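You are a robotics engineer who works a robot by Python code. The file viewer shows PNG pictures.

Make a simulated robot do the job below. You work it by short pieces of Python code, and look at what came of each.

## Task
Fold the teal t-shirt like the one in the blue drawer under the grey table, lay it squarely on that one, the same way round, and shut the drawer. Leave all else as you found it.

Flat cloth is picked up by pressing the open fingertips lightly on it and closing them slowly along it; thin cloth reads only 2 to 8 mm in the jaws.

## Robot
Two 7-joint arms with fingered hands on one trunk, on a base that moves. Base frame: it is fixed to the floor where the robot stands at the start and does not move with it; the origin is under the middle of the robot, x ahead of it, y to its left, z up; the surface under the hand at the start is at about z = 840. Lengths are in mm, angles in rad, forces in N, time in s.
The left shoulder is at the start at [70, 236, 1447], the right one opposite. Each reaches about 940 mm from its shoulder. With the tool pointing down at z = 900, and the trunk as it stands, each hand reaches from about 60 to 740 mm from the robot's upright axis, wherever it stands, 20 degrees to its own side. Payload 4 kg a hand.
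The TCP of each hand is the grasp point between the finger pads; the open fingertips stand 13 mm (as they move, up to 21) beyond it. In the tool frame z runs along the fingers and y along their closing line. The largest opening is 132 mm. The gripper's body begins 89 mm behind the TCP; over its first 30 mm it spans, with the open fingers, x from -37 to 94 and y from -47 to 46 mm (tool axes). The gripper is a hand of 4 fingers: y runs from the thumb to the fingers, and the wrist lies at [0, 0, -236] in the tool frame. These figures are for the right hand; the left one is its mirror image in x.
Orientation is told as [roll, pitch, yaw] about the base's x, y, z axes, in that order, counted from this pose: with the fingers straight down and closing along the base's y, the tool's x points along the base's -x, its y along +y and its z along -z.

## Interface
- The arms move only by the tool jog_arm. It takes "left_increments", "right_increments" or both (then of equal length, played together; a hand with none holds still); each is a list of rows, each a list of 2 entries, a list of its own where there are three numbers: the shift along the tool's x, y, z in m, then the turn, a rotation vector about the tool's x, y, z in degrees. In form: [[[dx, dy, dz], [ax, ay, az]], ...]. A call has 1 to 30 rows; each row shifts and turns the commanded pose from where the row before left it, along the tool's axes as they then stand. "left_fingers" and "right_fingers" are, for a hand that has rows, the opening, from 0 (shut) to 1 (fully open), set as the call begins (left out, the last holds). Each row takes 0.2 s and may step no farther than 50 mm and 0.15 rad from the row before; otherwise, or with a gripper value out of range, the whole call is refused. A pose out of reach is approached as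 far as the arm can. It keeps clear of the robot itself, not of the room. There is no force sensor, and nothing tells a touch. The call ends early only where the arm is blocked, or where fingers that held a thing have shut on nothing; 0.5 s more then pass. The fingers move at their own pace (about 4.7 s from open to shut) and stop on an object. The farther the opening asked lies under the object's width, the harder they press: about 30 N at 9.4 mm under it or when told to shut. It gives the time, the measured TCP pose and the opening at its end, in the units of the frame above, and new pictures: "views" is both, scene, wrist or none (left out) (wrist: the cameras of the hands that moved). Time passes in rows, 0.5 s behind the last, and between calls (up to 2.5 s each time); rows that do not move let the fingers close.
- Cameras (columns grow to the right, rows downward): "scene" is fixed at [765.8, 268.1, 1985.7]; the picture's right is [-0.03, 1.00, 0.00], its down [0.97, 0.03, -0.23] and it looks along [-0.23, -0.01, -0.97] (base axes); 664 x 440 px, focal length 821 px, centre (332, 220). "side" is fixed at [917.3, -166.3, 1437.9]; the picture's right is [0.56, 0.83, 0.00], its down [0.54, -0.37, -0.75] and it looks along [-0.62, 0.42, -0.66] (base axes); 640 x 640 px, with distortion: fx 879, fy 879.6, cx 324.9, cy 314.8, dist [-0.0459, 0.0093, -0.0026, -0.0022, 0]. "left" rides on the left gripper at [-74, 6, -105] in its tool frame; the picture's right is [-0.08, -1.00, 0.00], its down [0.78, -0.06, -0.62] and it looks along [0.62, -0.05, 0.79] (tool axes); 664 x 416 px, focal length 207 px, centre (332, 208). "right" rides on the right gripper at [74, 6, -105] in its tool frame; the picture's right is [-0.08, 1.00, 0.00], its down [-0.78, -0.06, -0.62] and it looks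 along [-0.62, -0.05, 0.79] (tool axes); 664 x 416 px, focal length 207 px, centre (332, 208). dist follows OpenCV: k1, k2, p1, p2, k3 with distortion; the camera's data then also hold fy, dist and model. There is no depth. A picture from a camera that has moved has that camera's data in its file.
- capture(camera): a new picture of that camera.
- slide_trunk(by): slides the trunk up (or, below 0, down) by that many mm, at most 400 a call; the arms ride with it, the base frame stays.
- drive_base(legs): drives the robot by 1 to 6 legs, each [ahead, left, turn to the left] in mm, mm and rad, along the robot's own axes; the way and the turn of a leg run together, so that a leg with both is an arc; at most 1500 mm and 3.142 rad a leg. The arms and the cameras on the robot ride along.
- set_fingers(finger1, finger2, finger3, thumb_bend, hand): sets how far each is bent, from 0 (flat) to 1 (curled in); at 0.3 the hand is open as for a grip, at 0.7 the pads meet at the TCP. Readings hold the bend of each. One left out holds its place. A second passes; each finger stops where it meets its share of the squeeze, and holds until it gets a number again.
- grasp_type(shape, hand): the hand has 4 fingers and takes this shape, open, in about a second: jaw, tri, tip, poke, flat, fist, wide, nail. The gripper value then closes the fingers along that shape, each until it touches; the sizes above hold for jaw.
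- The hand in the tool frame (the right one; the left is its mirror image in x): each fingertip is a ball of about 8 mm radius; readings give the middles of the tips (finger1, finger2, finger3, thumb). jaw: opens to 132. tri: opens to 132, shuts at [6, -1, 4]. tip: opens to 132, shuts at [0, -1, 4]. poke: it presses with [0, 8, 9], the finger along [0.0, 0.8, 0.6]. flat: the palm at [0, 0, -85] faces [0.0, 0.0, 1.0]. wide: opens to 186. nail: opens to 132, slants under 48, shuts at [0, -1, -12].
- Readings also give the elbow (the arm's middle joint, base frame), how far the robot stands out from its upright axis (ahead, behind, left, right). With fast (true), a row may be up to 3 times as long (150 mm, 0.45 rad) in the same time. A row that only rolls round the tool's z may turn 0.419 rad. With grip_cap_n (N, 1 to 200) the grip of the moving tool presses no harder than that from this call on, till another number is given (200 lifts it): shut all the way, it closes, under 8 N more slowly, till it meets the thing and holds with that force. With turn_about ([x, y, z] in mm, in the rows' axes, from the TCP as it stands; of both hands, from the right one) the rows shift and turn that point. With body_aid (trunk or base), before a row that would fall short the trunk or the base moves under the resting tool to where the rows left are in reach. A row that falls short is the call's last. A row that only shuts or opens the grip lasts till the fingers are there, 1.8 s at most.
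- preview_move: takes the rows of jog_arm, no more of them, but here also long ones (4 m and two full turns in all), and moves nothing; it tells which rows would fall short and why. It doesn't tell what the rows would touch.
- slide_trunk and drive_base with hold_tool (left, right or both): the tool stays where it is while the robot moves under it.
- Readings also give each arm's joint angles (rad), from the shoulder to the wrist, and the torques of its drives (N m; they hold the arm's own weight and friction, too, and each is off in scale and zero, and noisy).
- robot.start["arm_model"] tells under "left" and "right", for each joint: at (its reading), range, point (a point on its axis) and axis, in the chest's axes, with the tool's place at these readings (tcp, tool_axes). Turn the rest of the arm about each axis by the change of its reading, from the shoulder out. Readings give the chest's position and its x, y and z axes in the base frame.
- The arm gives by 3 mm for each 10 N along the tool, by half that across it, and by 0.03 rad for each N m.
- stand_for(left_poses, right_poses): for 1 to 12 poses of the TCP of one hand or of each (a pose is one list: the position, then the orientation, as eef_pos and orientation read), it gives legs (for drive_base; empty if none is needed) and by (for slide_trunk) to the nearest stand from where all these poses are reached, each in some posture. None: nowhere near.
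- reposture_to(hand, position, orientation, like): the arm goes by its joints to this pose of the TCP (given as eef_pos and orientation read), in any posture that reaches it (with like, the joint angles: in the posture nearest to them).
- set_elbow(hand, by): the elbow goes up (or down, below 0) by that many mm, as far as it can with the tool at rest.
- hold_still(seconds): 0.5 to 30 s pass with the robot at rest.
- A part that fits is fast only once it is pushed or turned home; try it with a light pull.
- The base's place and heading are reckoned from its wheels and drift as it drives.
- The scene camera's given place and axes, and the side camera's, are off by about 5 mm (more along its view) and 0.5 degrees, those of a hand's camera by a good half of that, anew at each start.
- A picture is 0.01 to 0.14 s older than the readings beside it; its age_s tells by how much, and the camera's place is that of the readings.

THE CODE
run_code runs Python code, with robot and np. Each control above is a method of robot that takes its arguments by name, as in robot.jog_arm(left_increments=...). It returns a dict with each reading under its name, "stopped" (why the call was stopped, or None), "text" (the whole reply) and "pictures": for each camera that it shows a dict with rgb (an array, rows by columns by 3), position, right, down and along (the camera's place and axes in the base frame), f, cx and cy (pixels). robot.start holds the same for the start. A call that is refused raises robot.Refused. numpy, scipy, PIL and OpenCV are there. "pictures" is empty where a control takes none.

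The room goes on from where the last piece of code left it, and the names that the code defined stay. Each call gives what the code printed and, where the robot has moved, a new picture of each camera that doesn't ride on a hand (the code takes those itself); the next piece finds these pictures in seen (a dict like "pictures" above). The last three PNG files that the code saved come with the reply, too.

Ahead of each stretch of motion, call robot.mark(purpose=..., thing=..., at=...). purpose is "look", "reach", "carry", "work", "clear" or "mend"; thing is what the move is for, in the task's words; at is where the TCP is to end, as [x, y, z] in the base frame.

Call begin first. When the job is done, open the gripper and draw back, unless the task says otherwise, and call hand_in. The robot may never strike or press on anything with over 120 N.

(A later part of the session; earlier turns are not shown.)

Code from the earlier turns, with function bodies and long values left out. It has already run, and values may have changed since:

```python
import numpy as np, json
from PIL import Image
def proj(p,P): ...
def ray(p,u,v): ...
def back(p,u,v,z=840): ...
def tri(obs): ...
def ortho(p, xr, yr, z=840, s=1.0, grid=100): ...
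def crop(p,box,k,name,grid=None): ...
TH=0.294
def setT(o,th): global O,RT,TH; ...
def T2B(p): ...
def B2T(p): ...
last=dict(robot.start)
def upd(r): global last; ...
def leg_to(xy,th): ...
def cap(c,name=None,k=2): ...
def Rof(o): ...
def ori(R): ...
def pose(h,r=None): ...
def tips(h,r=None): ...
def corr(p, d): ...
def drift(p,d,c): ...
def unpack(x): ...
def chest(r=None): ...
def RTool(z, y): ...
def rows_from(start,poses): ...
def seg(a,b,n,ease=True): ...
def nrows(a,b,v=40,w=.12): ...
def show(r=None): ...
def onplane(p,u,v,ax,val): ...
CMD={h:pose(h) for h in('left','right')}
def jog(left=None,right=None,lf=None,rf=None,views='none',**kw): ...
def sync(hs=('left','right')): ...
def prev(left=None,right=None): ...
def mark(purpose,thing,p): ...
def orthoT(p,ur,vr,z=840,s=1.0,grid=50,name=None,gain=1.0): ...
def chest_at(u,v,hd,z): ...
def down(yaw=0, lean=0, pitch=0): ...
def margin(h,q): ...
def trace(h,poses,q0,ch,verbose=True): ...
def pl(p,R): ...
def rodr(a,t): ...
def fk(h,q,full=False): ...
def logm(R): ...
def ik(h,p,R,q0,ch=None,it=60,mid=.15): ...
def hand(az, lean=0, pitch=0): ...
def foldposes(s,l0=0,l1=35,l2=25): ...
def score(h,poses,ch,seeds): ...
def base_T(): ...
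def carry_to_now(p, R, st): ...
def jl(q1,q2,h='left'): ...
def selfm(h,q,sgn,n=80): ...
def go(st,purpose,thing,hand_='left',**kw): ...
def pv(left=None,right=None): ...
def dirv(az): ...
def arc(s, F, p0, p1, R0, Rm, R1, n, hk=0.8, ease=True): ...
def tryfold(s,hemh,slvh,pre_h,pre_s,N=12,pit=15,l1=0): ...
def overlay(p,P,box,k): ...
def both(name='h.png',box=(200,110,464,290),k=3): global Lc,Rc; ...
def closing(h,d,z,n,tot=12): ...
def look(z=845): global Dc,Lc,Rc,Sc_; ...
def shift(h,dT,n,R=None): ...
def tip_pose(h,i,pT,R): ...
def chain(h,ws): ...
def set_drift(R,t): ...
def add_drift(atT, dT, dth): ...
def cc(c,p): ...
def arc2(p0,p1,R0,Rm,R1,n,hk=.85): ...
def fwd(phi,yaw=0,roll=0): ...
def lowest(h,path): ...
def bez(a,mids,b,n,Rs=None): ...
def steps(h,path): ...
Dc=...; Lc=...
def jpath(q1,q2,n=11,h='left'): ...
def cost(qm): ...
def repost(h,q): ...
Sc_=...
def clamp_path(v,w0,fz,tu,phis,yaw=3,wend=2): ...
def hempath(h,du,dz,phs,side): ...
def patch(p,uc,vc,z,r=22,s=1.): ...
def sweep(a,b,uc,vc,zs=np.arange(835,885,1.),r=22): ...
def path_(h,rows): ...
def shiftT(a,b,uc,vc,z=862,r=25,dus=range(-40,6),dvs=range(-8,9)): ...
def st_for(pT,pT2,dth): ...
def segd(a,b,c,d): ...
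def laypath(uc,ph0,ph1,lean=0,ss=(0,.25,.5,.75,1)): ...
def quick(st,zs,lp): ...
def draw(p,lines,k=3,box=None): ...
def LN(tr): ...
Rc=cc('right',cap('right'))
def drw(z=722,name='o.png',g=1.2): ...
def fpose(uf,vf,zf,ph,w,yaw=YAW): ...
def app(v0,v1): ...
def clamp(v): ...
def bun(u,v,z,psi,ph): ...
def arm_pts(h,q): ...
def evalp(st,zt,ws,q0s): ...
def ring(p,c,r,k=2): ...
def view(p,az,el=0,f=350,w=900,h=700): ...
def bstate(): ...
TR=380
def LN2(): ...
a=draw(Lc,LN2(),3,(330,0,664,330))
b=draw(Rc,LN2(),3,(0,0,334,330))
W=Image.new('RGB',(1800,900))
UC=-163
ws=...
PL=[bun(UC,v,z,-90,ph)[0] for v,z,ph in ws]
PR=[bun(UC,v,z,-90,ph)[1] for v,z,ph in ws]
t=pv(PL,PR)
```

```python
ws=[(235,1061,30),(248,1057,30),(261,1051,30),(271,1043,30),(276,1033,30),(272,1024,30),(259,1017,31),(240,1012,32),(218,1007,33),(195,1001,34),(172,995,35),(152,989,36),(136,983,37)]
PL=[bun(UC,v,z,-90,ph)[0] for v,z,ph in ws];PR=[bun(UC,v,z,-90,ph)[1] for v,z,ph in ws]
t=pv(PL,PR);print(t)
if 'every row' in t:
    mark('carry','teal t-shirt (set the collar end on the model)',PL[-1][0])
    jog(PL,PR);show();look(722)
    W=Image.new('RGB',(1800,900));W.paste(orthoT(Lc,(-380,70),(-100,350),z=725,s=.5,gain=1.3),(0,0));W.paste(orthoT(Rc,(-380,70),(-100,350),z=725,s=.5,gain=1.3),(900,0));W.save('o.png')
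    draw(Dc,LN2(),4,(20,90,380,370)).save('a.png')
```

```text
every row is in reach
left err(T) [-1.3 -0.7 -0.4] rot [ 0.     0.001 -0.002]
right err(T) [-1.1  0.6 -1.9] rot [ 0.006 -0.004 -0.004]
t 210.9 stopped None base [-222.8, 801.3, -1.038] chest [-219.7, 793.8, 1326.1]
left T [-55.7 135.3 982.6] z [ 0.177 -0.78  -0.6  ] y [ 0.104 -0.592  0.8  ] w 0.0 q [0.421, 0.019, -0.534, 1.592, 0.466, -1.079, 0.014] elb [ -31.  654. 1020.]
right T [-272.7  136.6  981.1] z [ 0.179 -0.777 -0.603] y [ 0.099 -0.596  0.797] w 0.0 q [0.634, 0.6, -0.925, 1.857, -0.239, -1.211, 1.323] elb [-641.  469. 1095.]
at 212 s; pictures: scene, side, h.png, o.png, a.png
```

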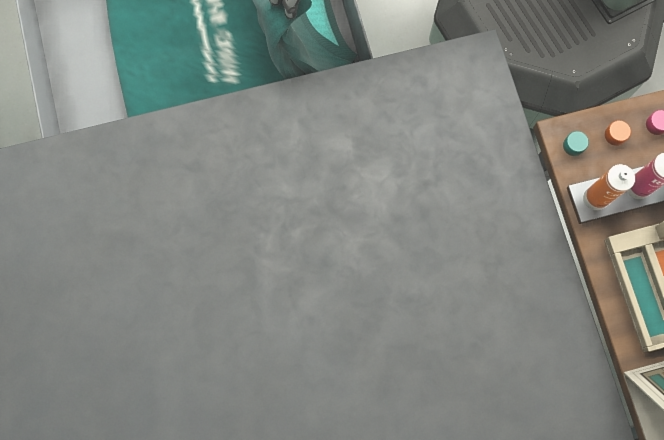

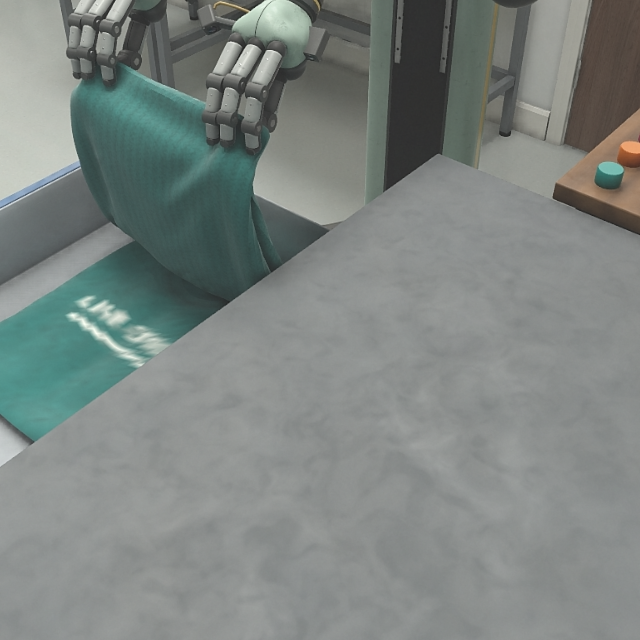

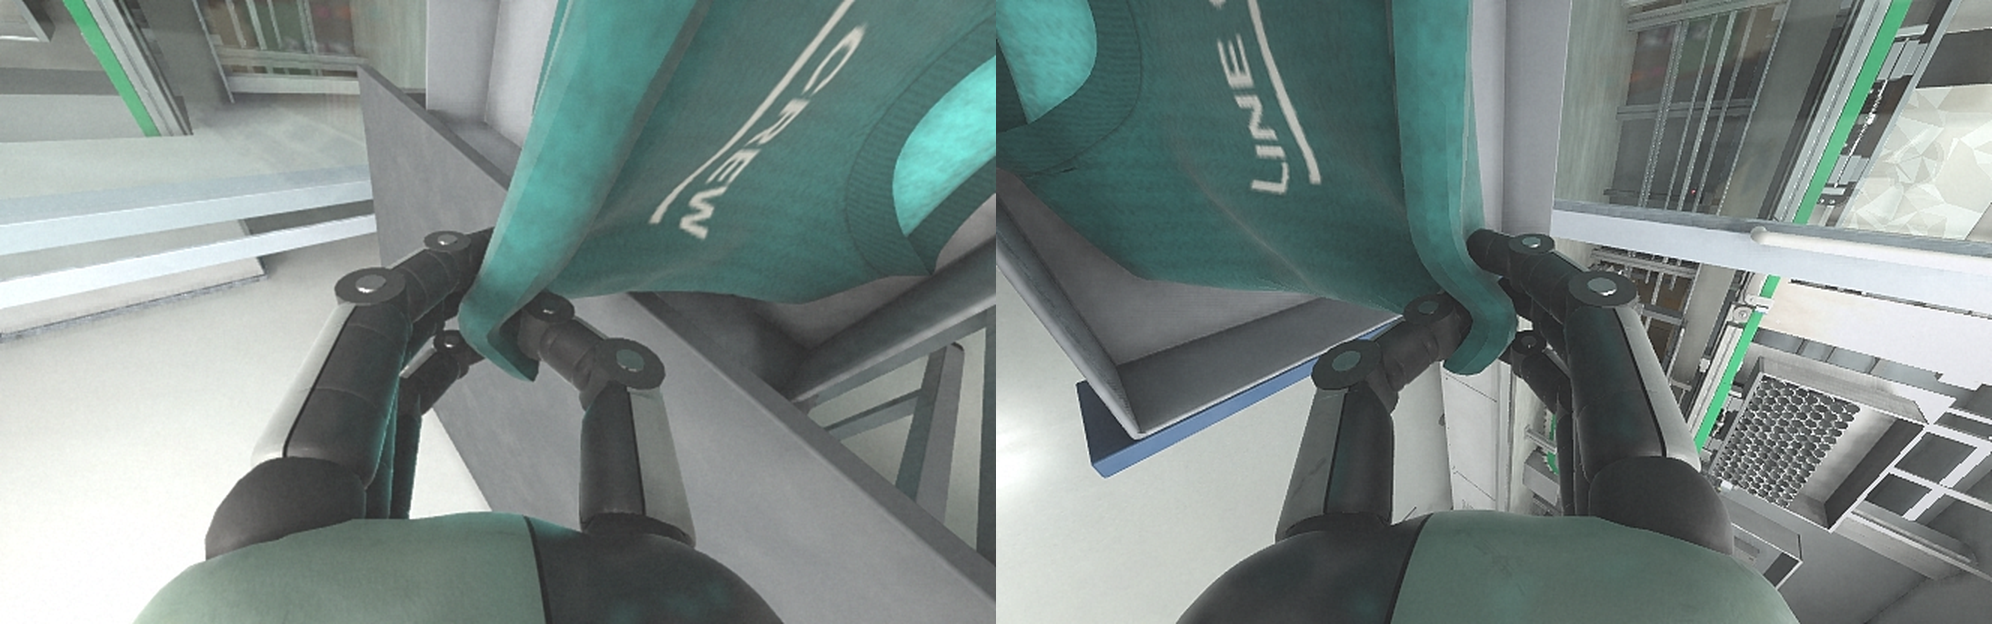

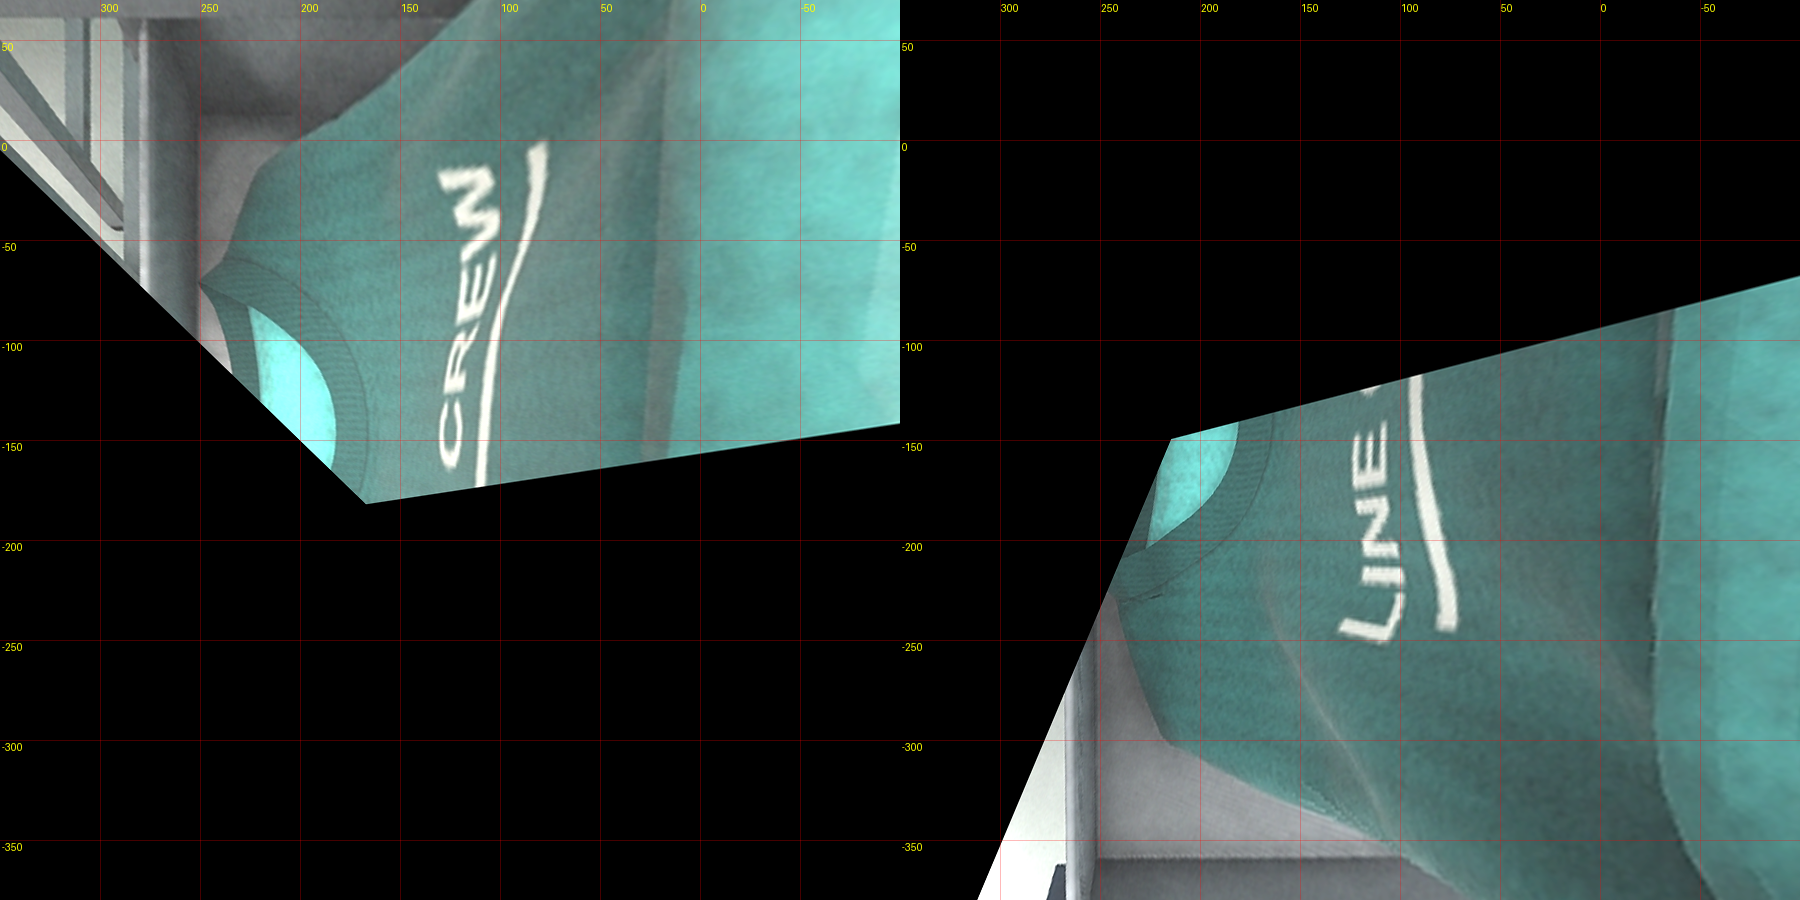

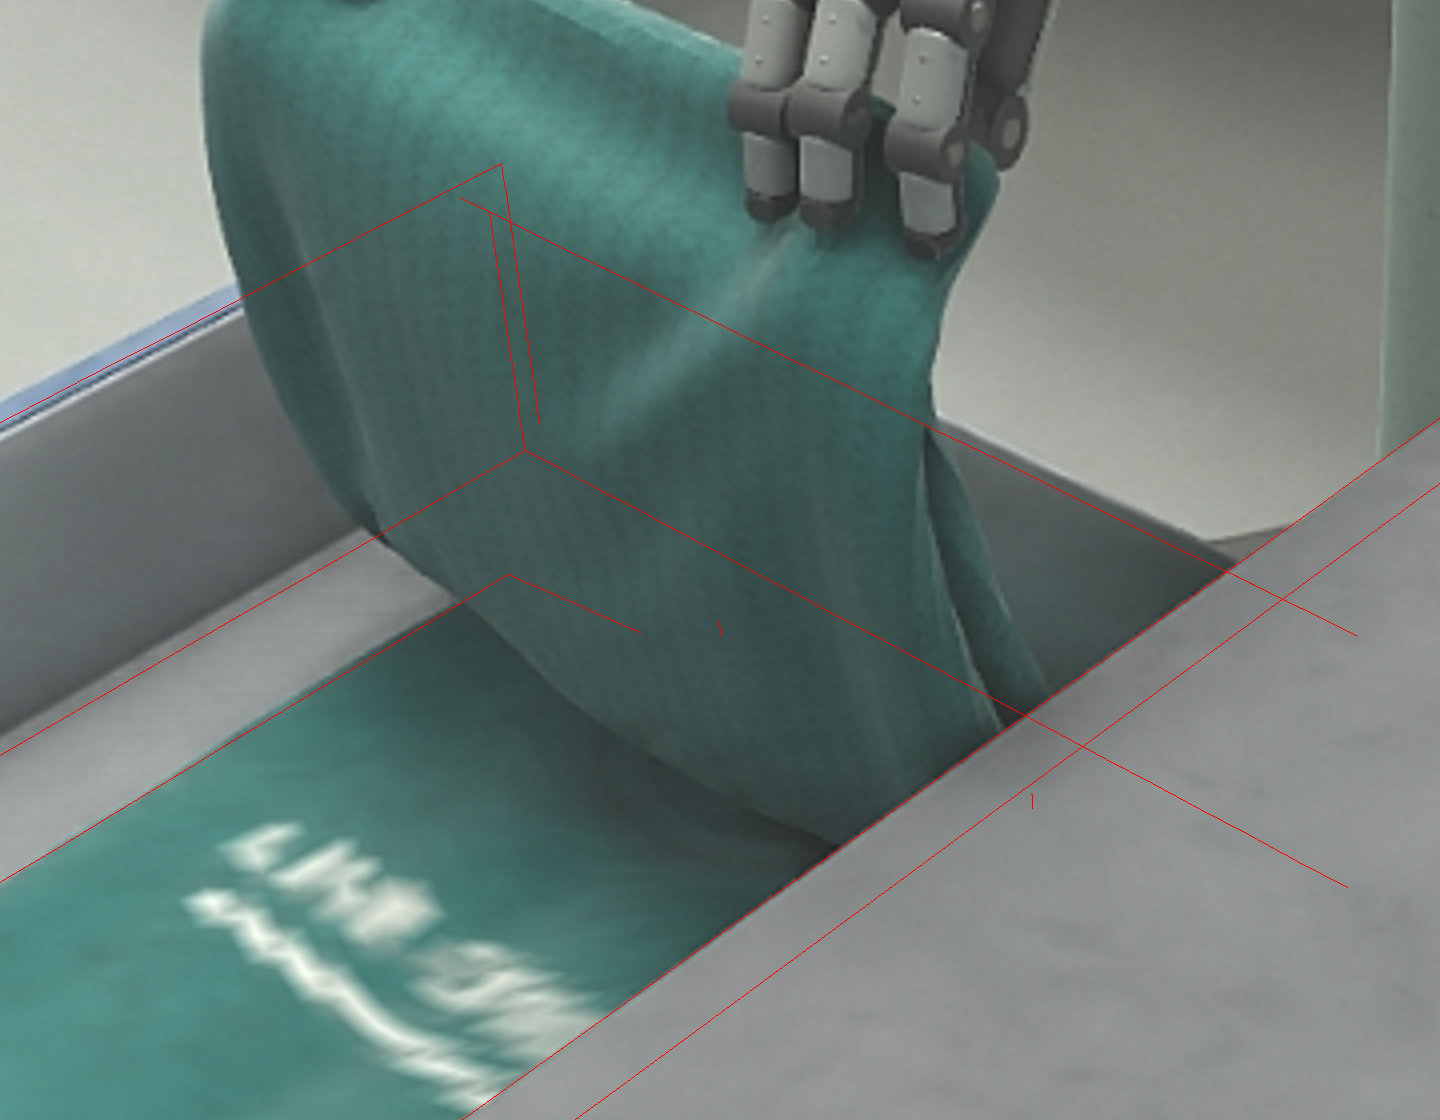

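```python
def run(ws,purpose='carry',thing='teal t-shirt (lay it on the model)',**kw):
    PL=[bun(UC,v,z,-90,ph)[0] for v,z,ph in ws];PR=[bun(UC,v,z,-90,ph)[1] for v,z,ph in ws]
    t=pv(PL,PR);print(t,steps('left',PL))
    if 'every row' in t:
        mark(purpose,thing,PL[-1][0]);jog(PL,PR,**kw);show()
def dlook(z=725):
    look(z)
    W=Image.new('RGB',(1800,900));W.paste(orthoT(Lc,(-380,70),(-180,270),z=z,s=.5,gain=1.3),(0,0));W.paste(orthoT(Rc,(-380,70),(-180,270),z=z,s=.5,gain=1.3),(900,0));W.save('o.png')
    drw(z,'a.png')
run([(127,983,38),(115,983,39),(103,982,40),(93,981,41),(87,979,42)]);dlook()
```

```text
every row is in reach (np.float64(12.0), np.float64(0.017))
left err(T) [-1.2  0.1  0.1] rot [-0.005 -0.002  0.   ]
right err(T) [-0.2  0.3 -1. ] rot [-0.002 -0.002 -0.004]
t 213.0 stopped None base [-222.8, 801.3, -1.038] chest [-219.2, 793.7, 1326.2]
left T [-55.6  87.1 979.1] z [ 0.181 -0.728 -0.662] y [ 0.103 -0.655  0.749] w 0.0 q [0.574, -0.068, -0.476, 1.347, 0.396, -1.096, 0.026] elb [ -48.  604. 1052.]
right T [-271.8   87.3  978. ] z [ 0.179 -0.727 -0.663] y [ 0.1   -0.657  0.747] w 0.0 q [0.625, 0.457, -0.684, 1.662, -0.478, -1.155, 1.293] elb [-599.  465. 1081.]
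at 213 s; pictures: scene, side, h.png, o.png, a.png
```

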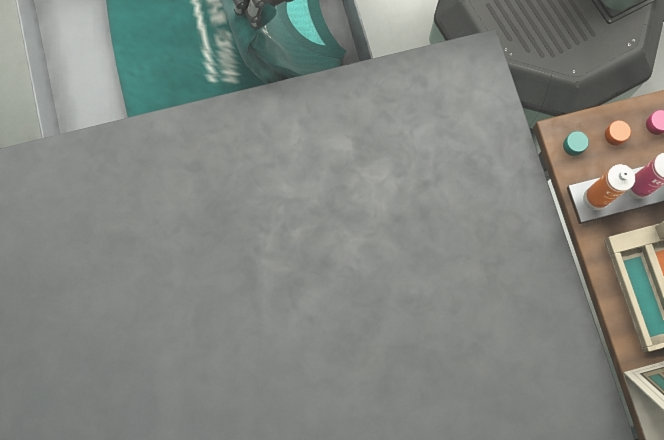

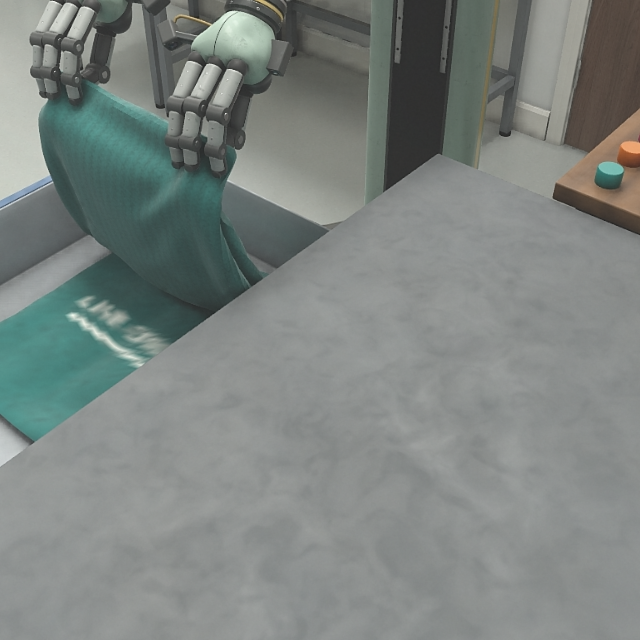

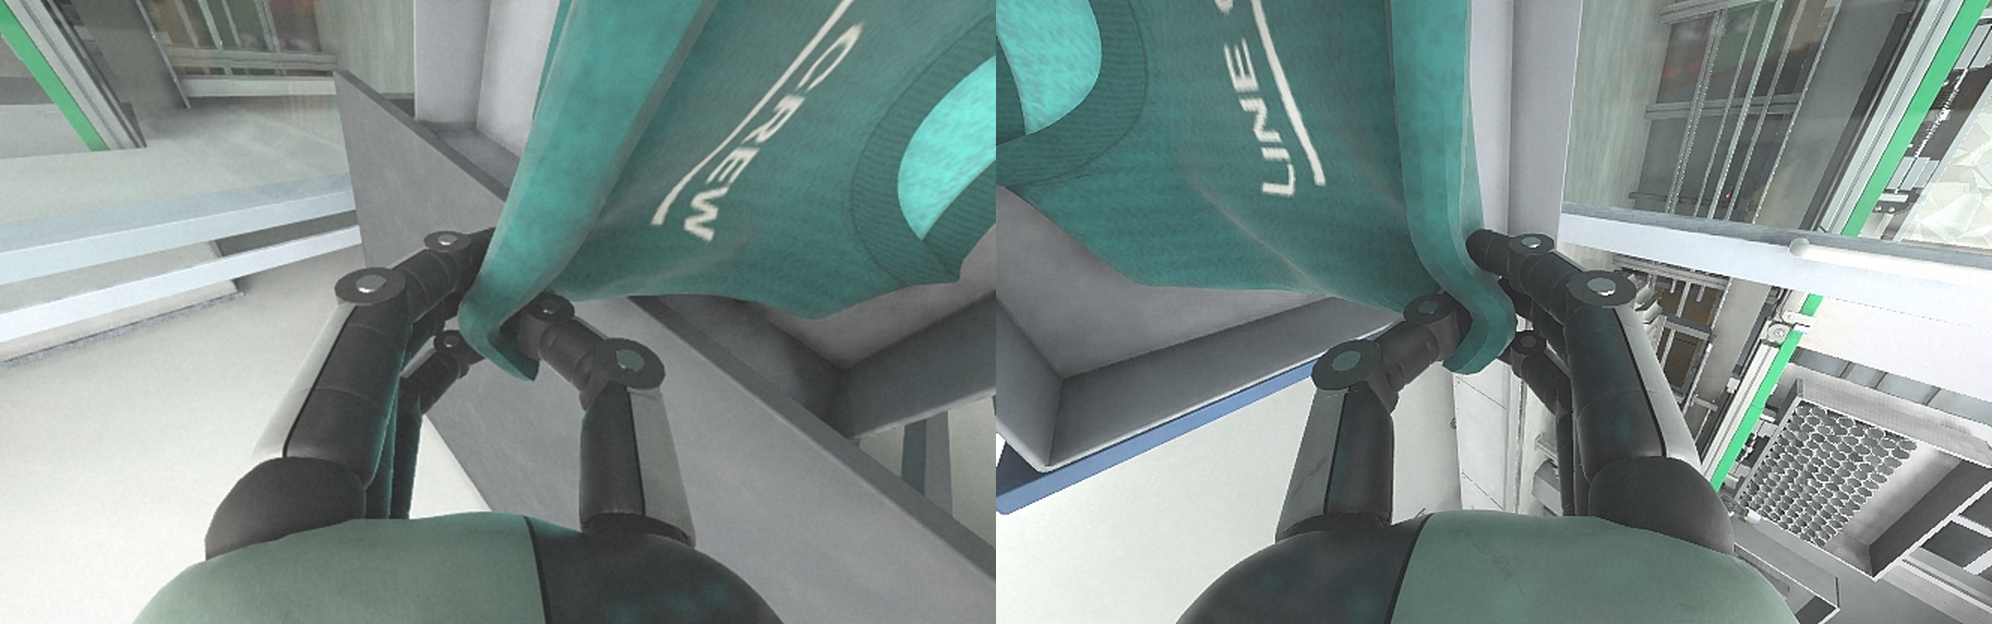

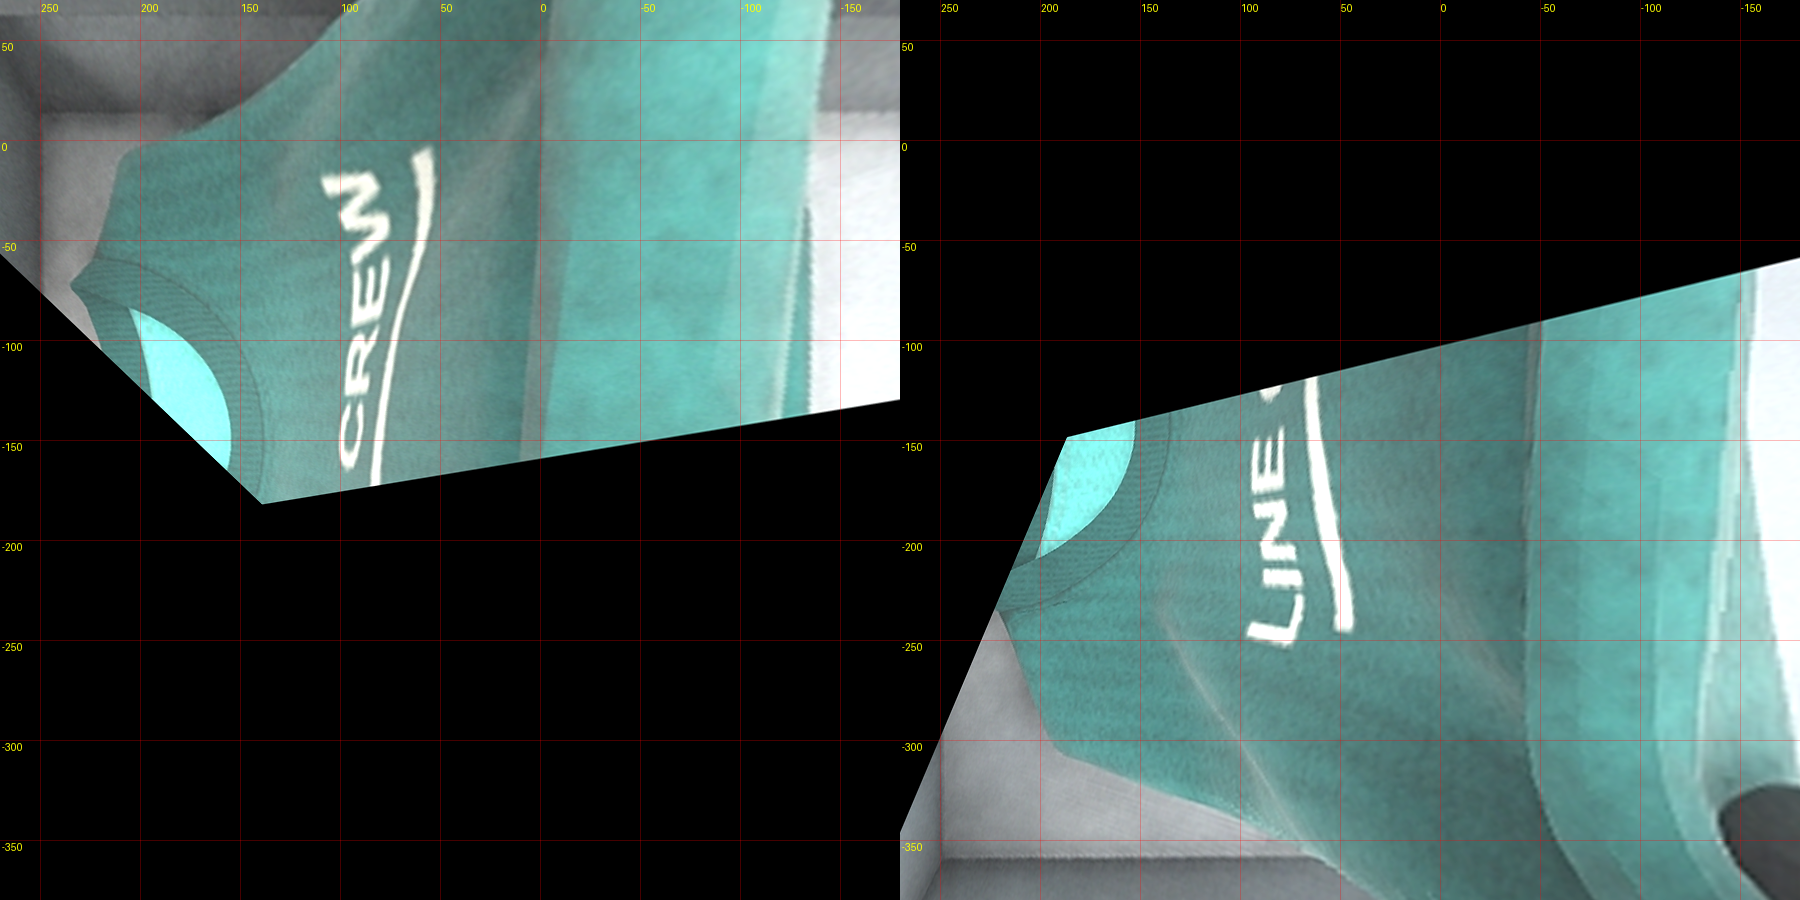

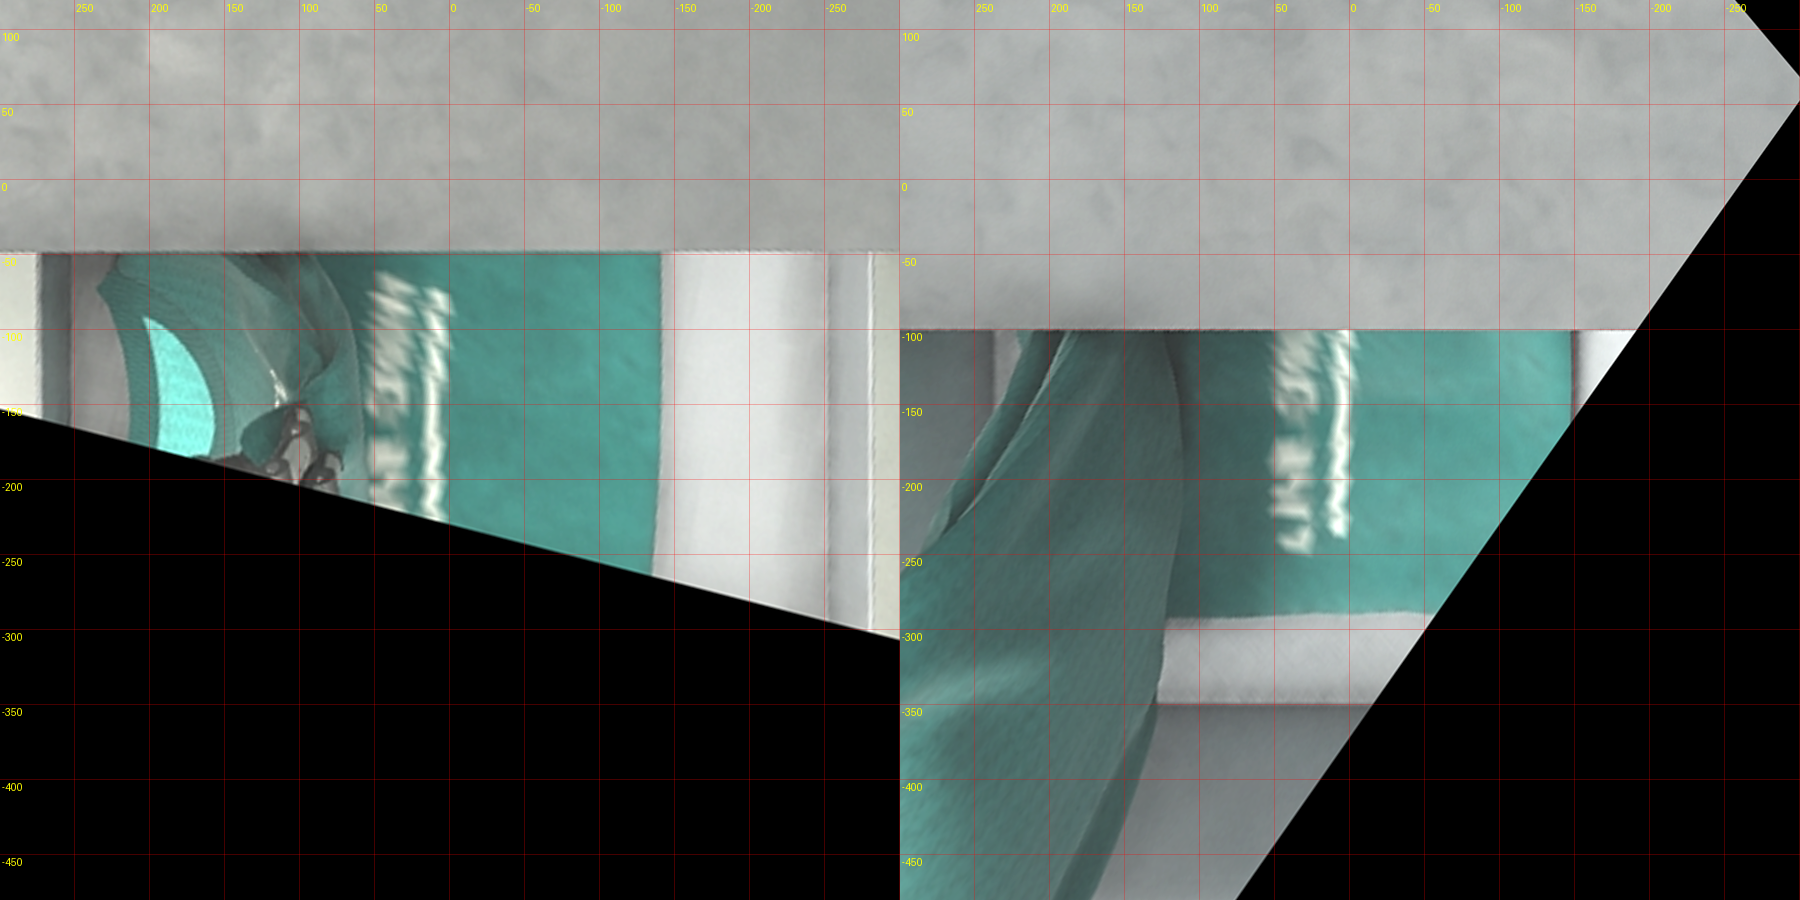

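```python
def run(ws,purpose='carry',thing='teal t-shirt (lay it on the model)',**kw):
    B=[bun(UC,w[0],w[1],w[3] if len(w)>3 else -90,w[2]) for w in ws];PL=[b[0] for b in B];PR=[b[1] for b in B]
    t=pv(PL,PR);print(t,steps('left',PL))
    if 'every row' in t:
        mark(purpose,thing,PL[-1][0]);jog(PL,PR,**kw);show()
run([(80,979,42.5,-90.8),(72,978,43,-91.6),(65,974,44,-92),(58,963,45.5,-91.8),(51,948,47,-91.2),(45,935,48,-90.8)]);dlook()
```

```text
every row is in reach (np.float64(16.1), np.float64(0.028))
left err(T) [-0.8 -0.5 -0.1] rot [ 0.    -0.004  0.002]
right err(T) [-1.  -0.2 -0.9] rot [ 0.002 -0.003  0.001]
t 215.1 stopped None base [-222.8, 801.3, -1.038] chest [-219.4, 792.6, 1326.1]
left T [-55.2  43.  934.9] z [ 0.175 -0.653 -0.737] y [ 0.093 -0.734  0.673] w 0.0 q [0.74, -0.161, -0.393, 0.958, 0.29, -0.997, 0.056] elb [ -67.  559. 1094.]
right T [-272.6   46.4  934.1] z [ 0.174 -0.652 -0.738] y [ 0.092 -0.735  0.671] w 0.0 q [0.684, 0.358, -0.621, 1.382, -0.534, -1.052, 1.236] elb [-564.  452. 1085.]
at 216 s; pictures: scene, side, h.png, o.png, a.png
```

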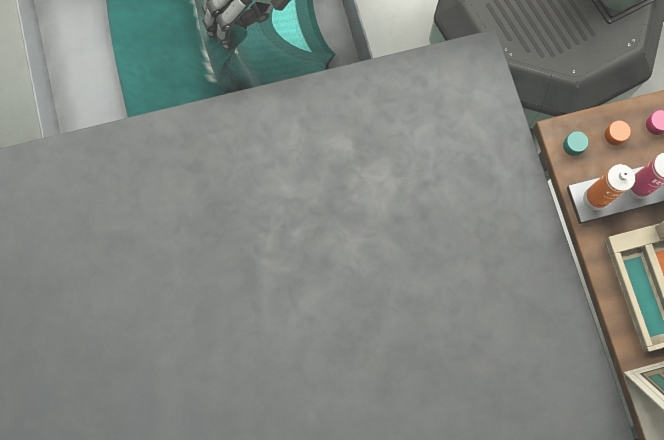

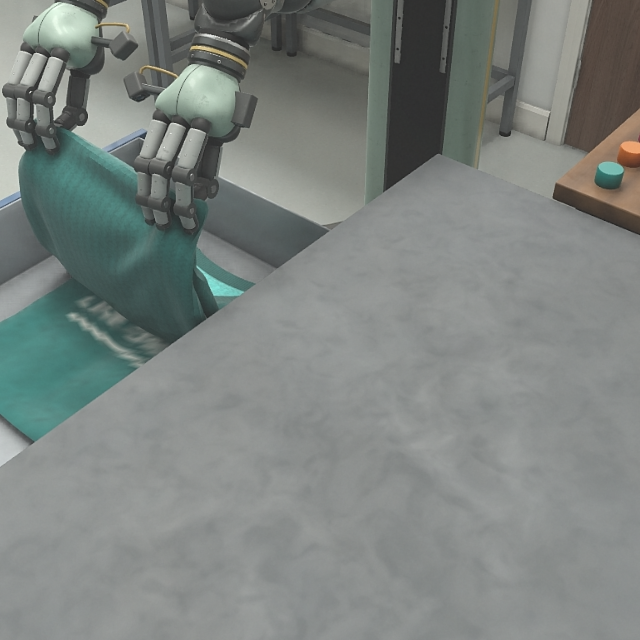

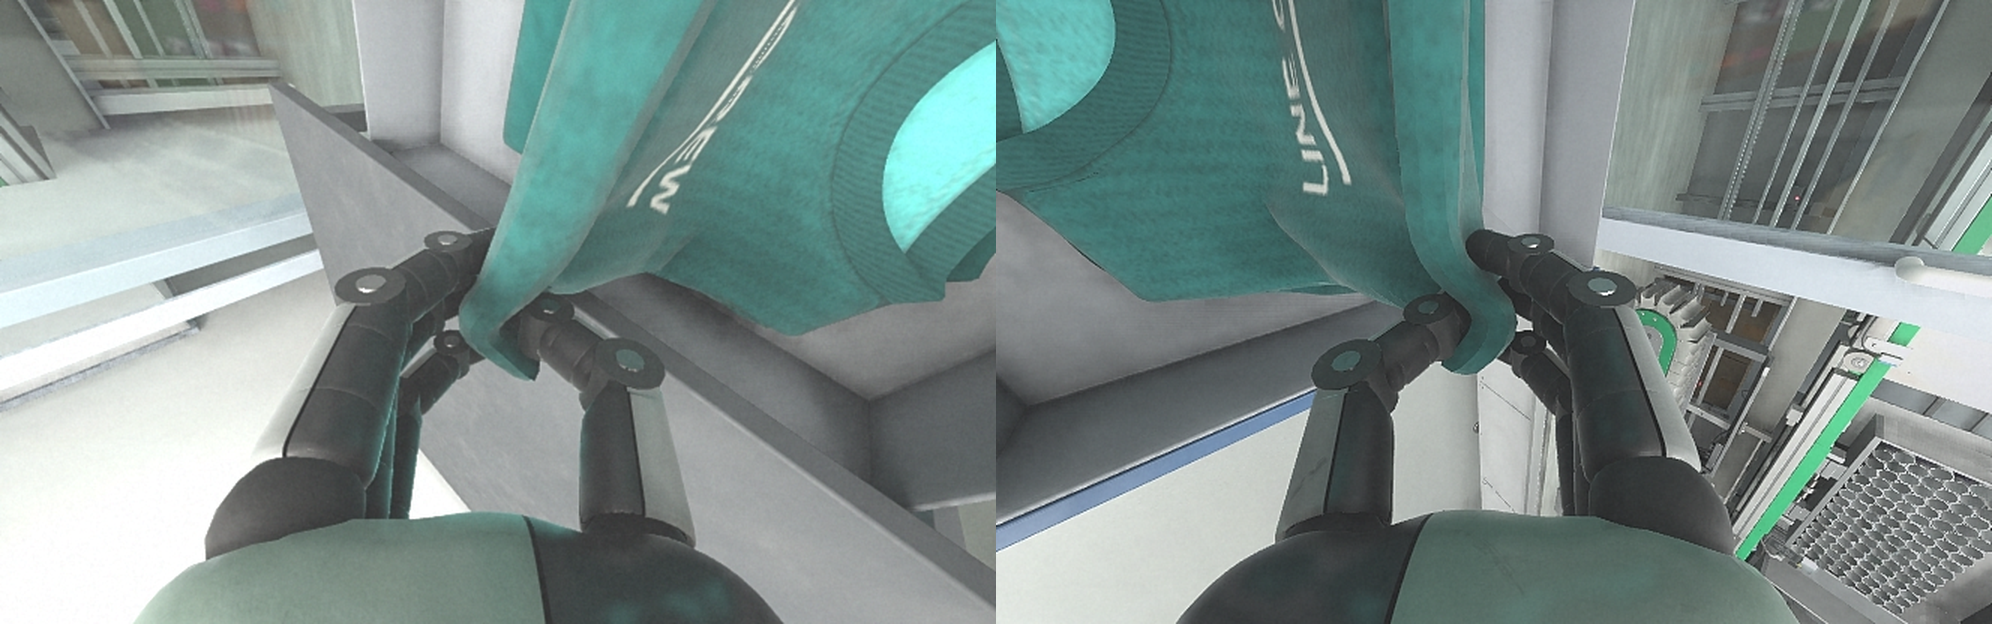

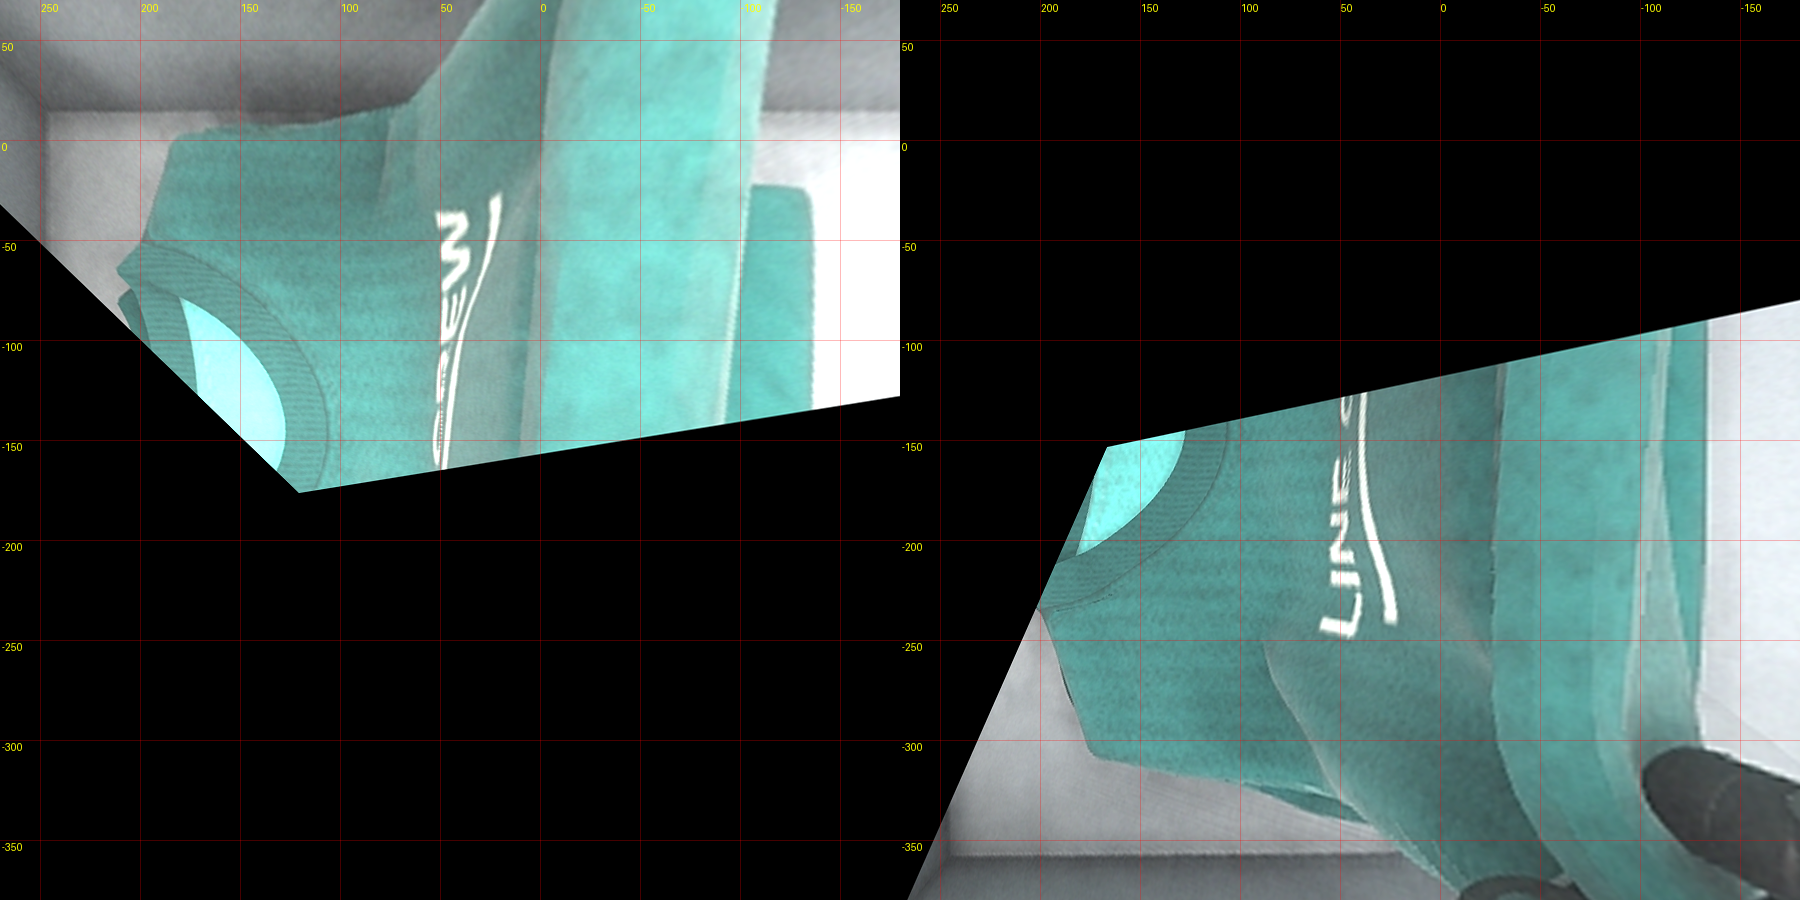

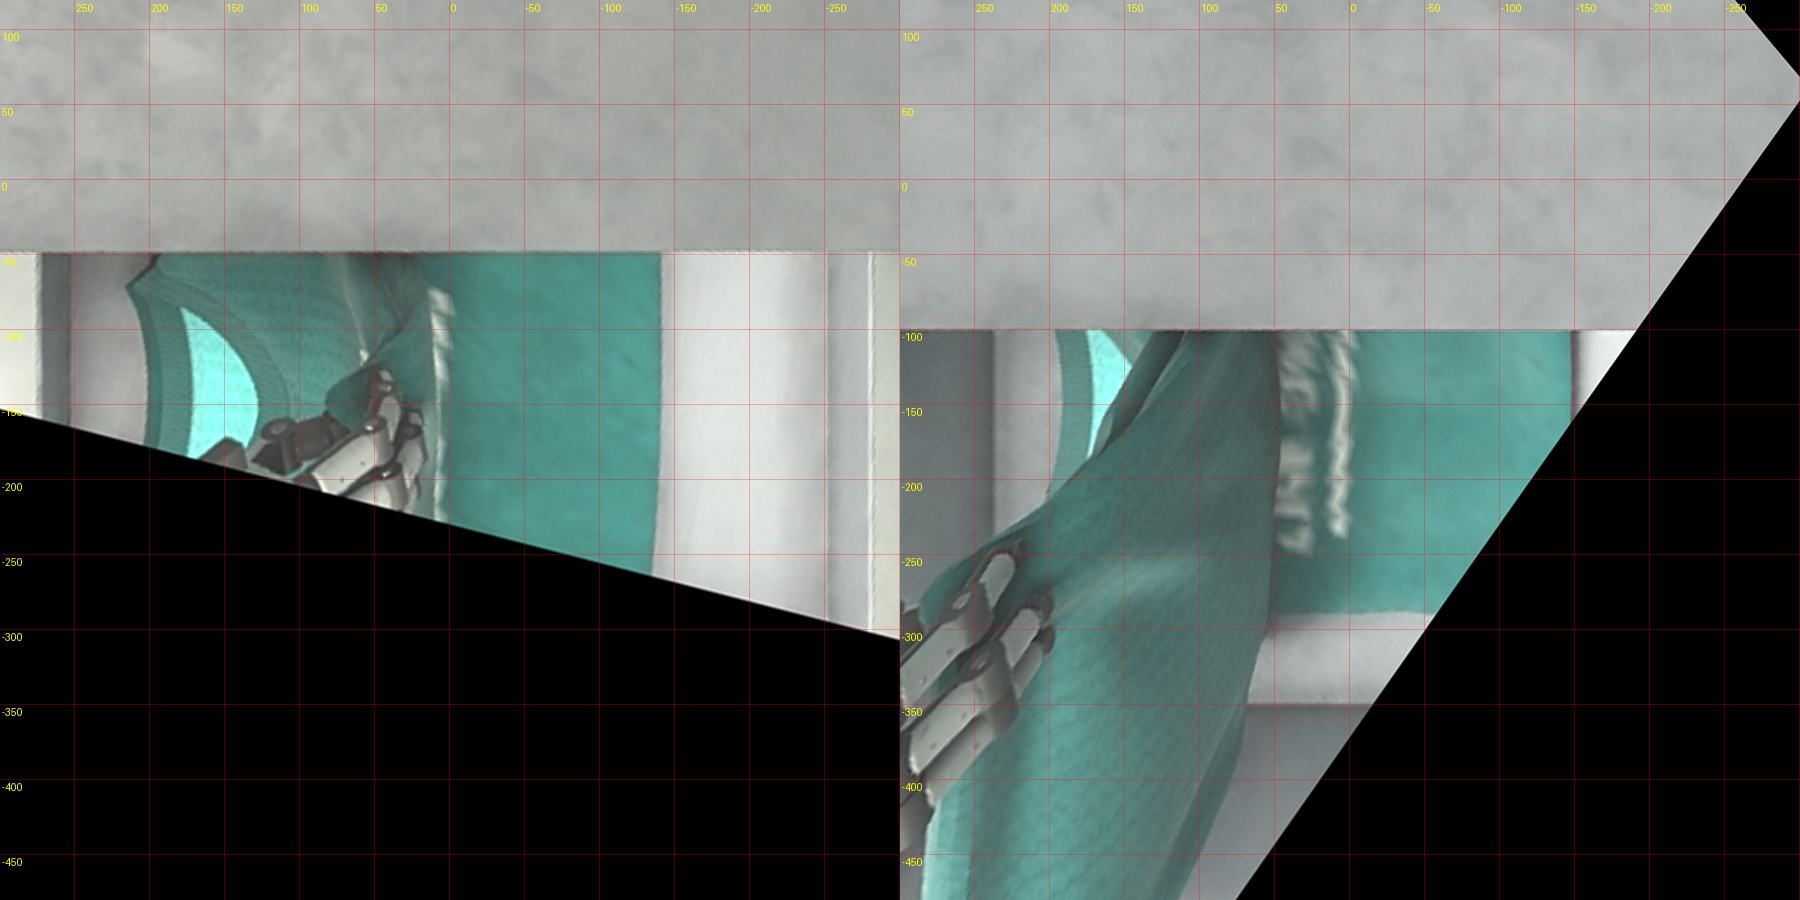

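```python
S2=(-350,535,np.radians(-79))
lg=leg_to(T2B([S2[0],S2[1],0]),TH+S2[2]);print(lg)
mark('carry','teal t-shirt (lay it on the model)',bun(UC,-90,755,-90,80)[0][0])
r=upd(robot.drive_base(legs=[lg],hold_tool='both'));sync();show();print(base_T(),bstate());dlook()
P=np.r_[tips('left'),tips('right')];overlay(Dc,P,(0,80,260,260),6).save('h.png')
```

```text
[279.08330506522077, -104.00197181427217, -0.0628101090755202]
t 222.3 stopped None base [-179.8, 501.3, -1.103] chest [-174.6, 499.2, 1326.0]
left T [-52.6  41.2 934.5] z [ 0.17  -0.657 -0.734] y [ 0.093 -0.731  0.676] w 0.0 q [-0.028, 0.403, -0.522, 2.19, 0.6, -1.323, 0.01] elb [  20.  511. 1000.]
right T [-270.2   44.3  935.4] z [ 0.172 -0.652 -0.738] y [ 0.089 -0.736  0.671] w 0.0 q [0.532, 0.475, -1.166, 2.128, -0.333, -1.569, 1.599] elb [-664.  219. 1055.]
(np.float64(-351.3971575970755), np.float64(529.8579477398101), np.float64(-1.381)) (array([-161.426,   42.772,  934.95 ]), np.float64(-90.82551460036338), np.float64(217.6182666965252))
at 222 s; pictures: scene, side, o.png, a.png, h.png
```

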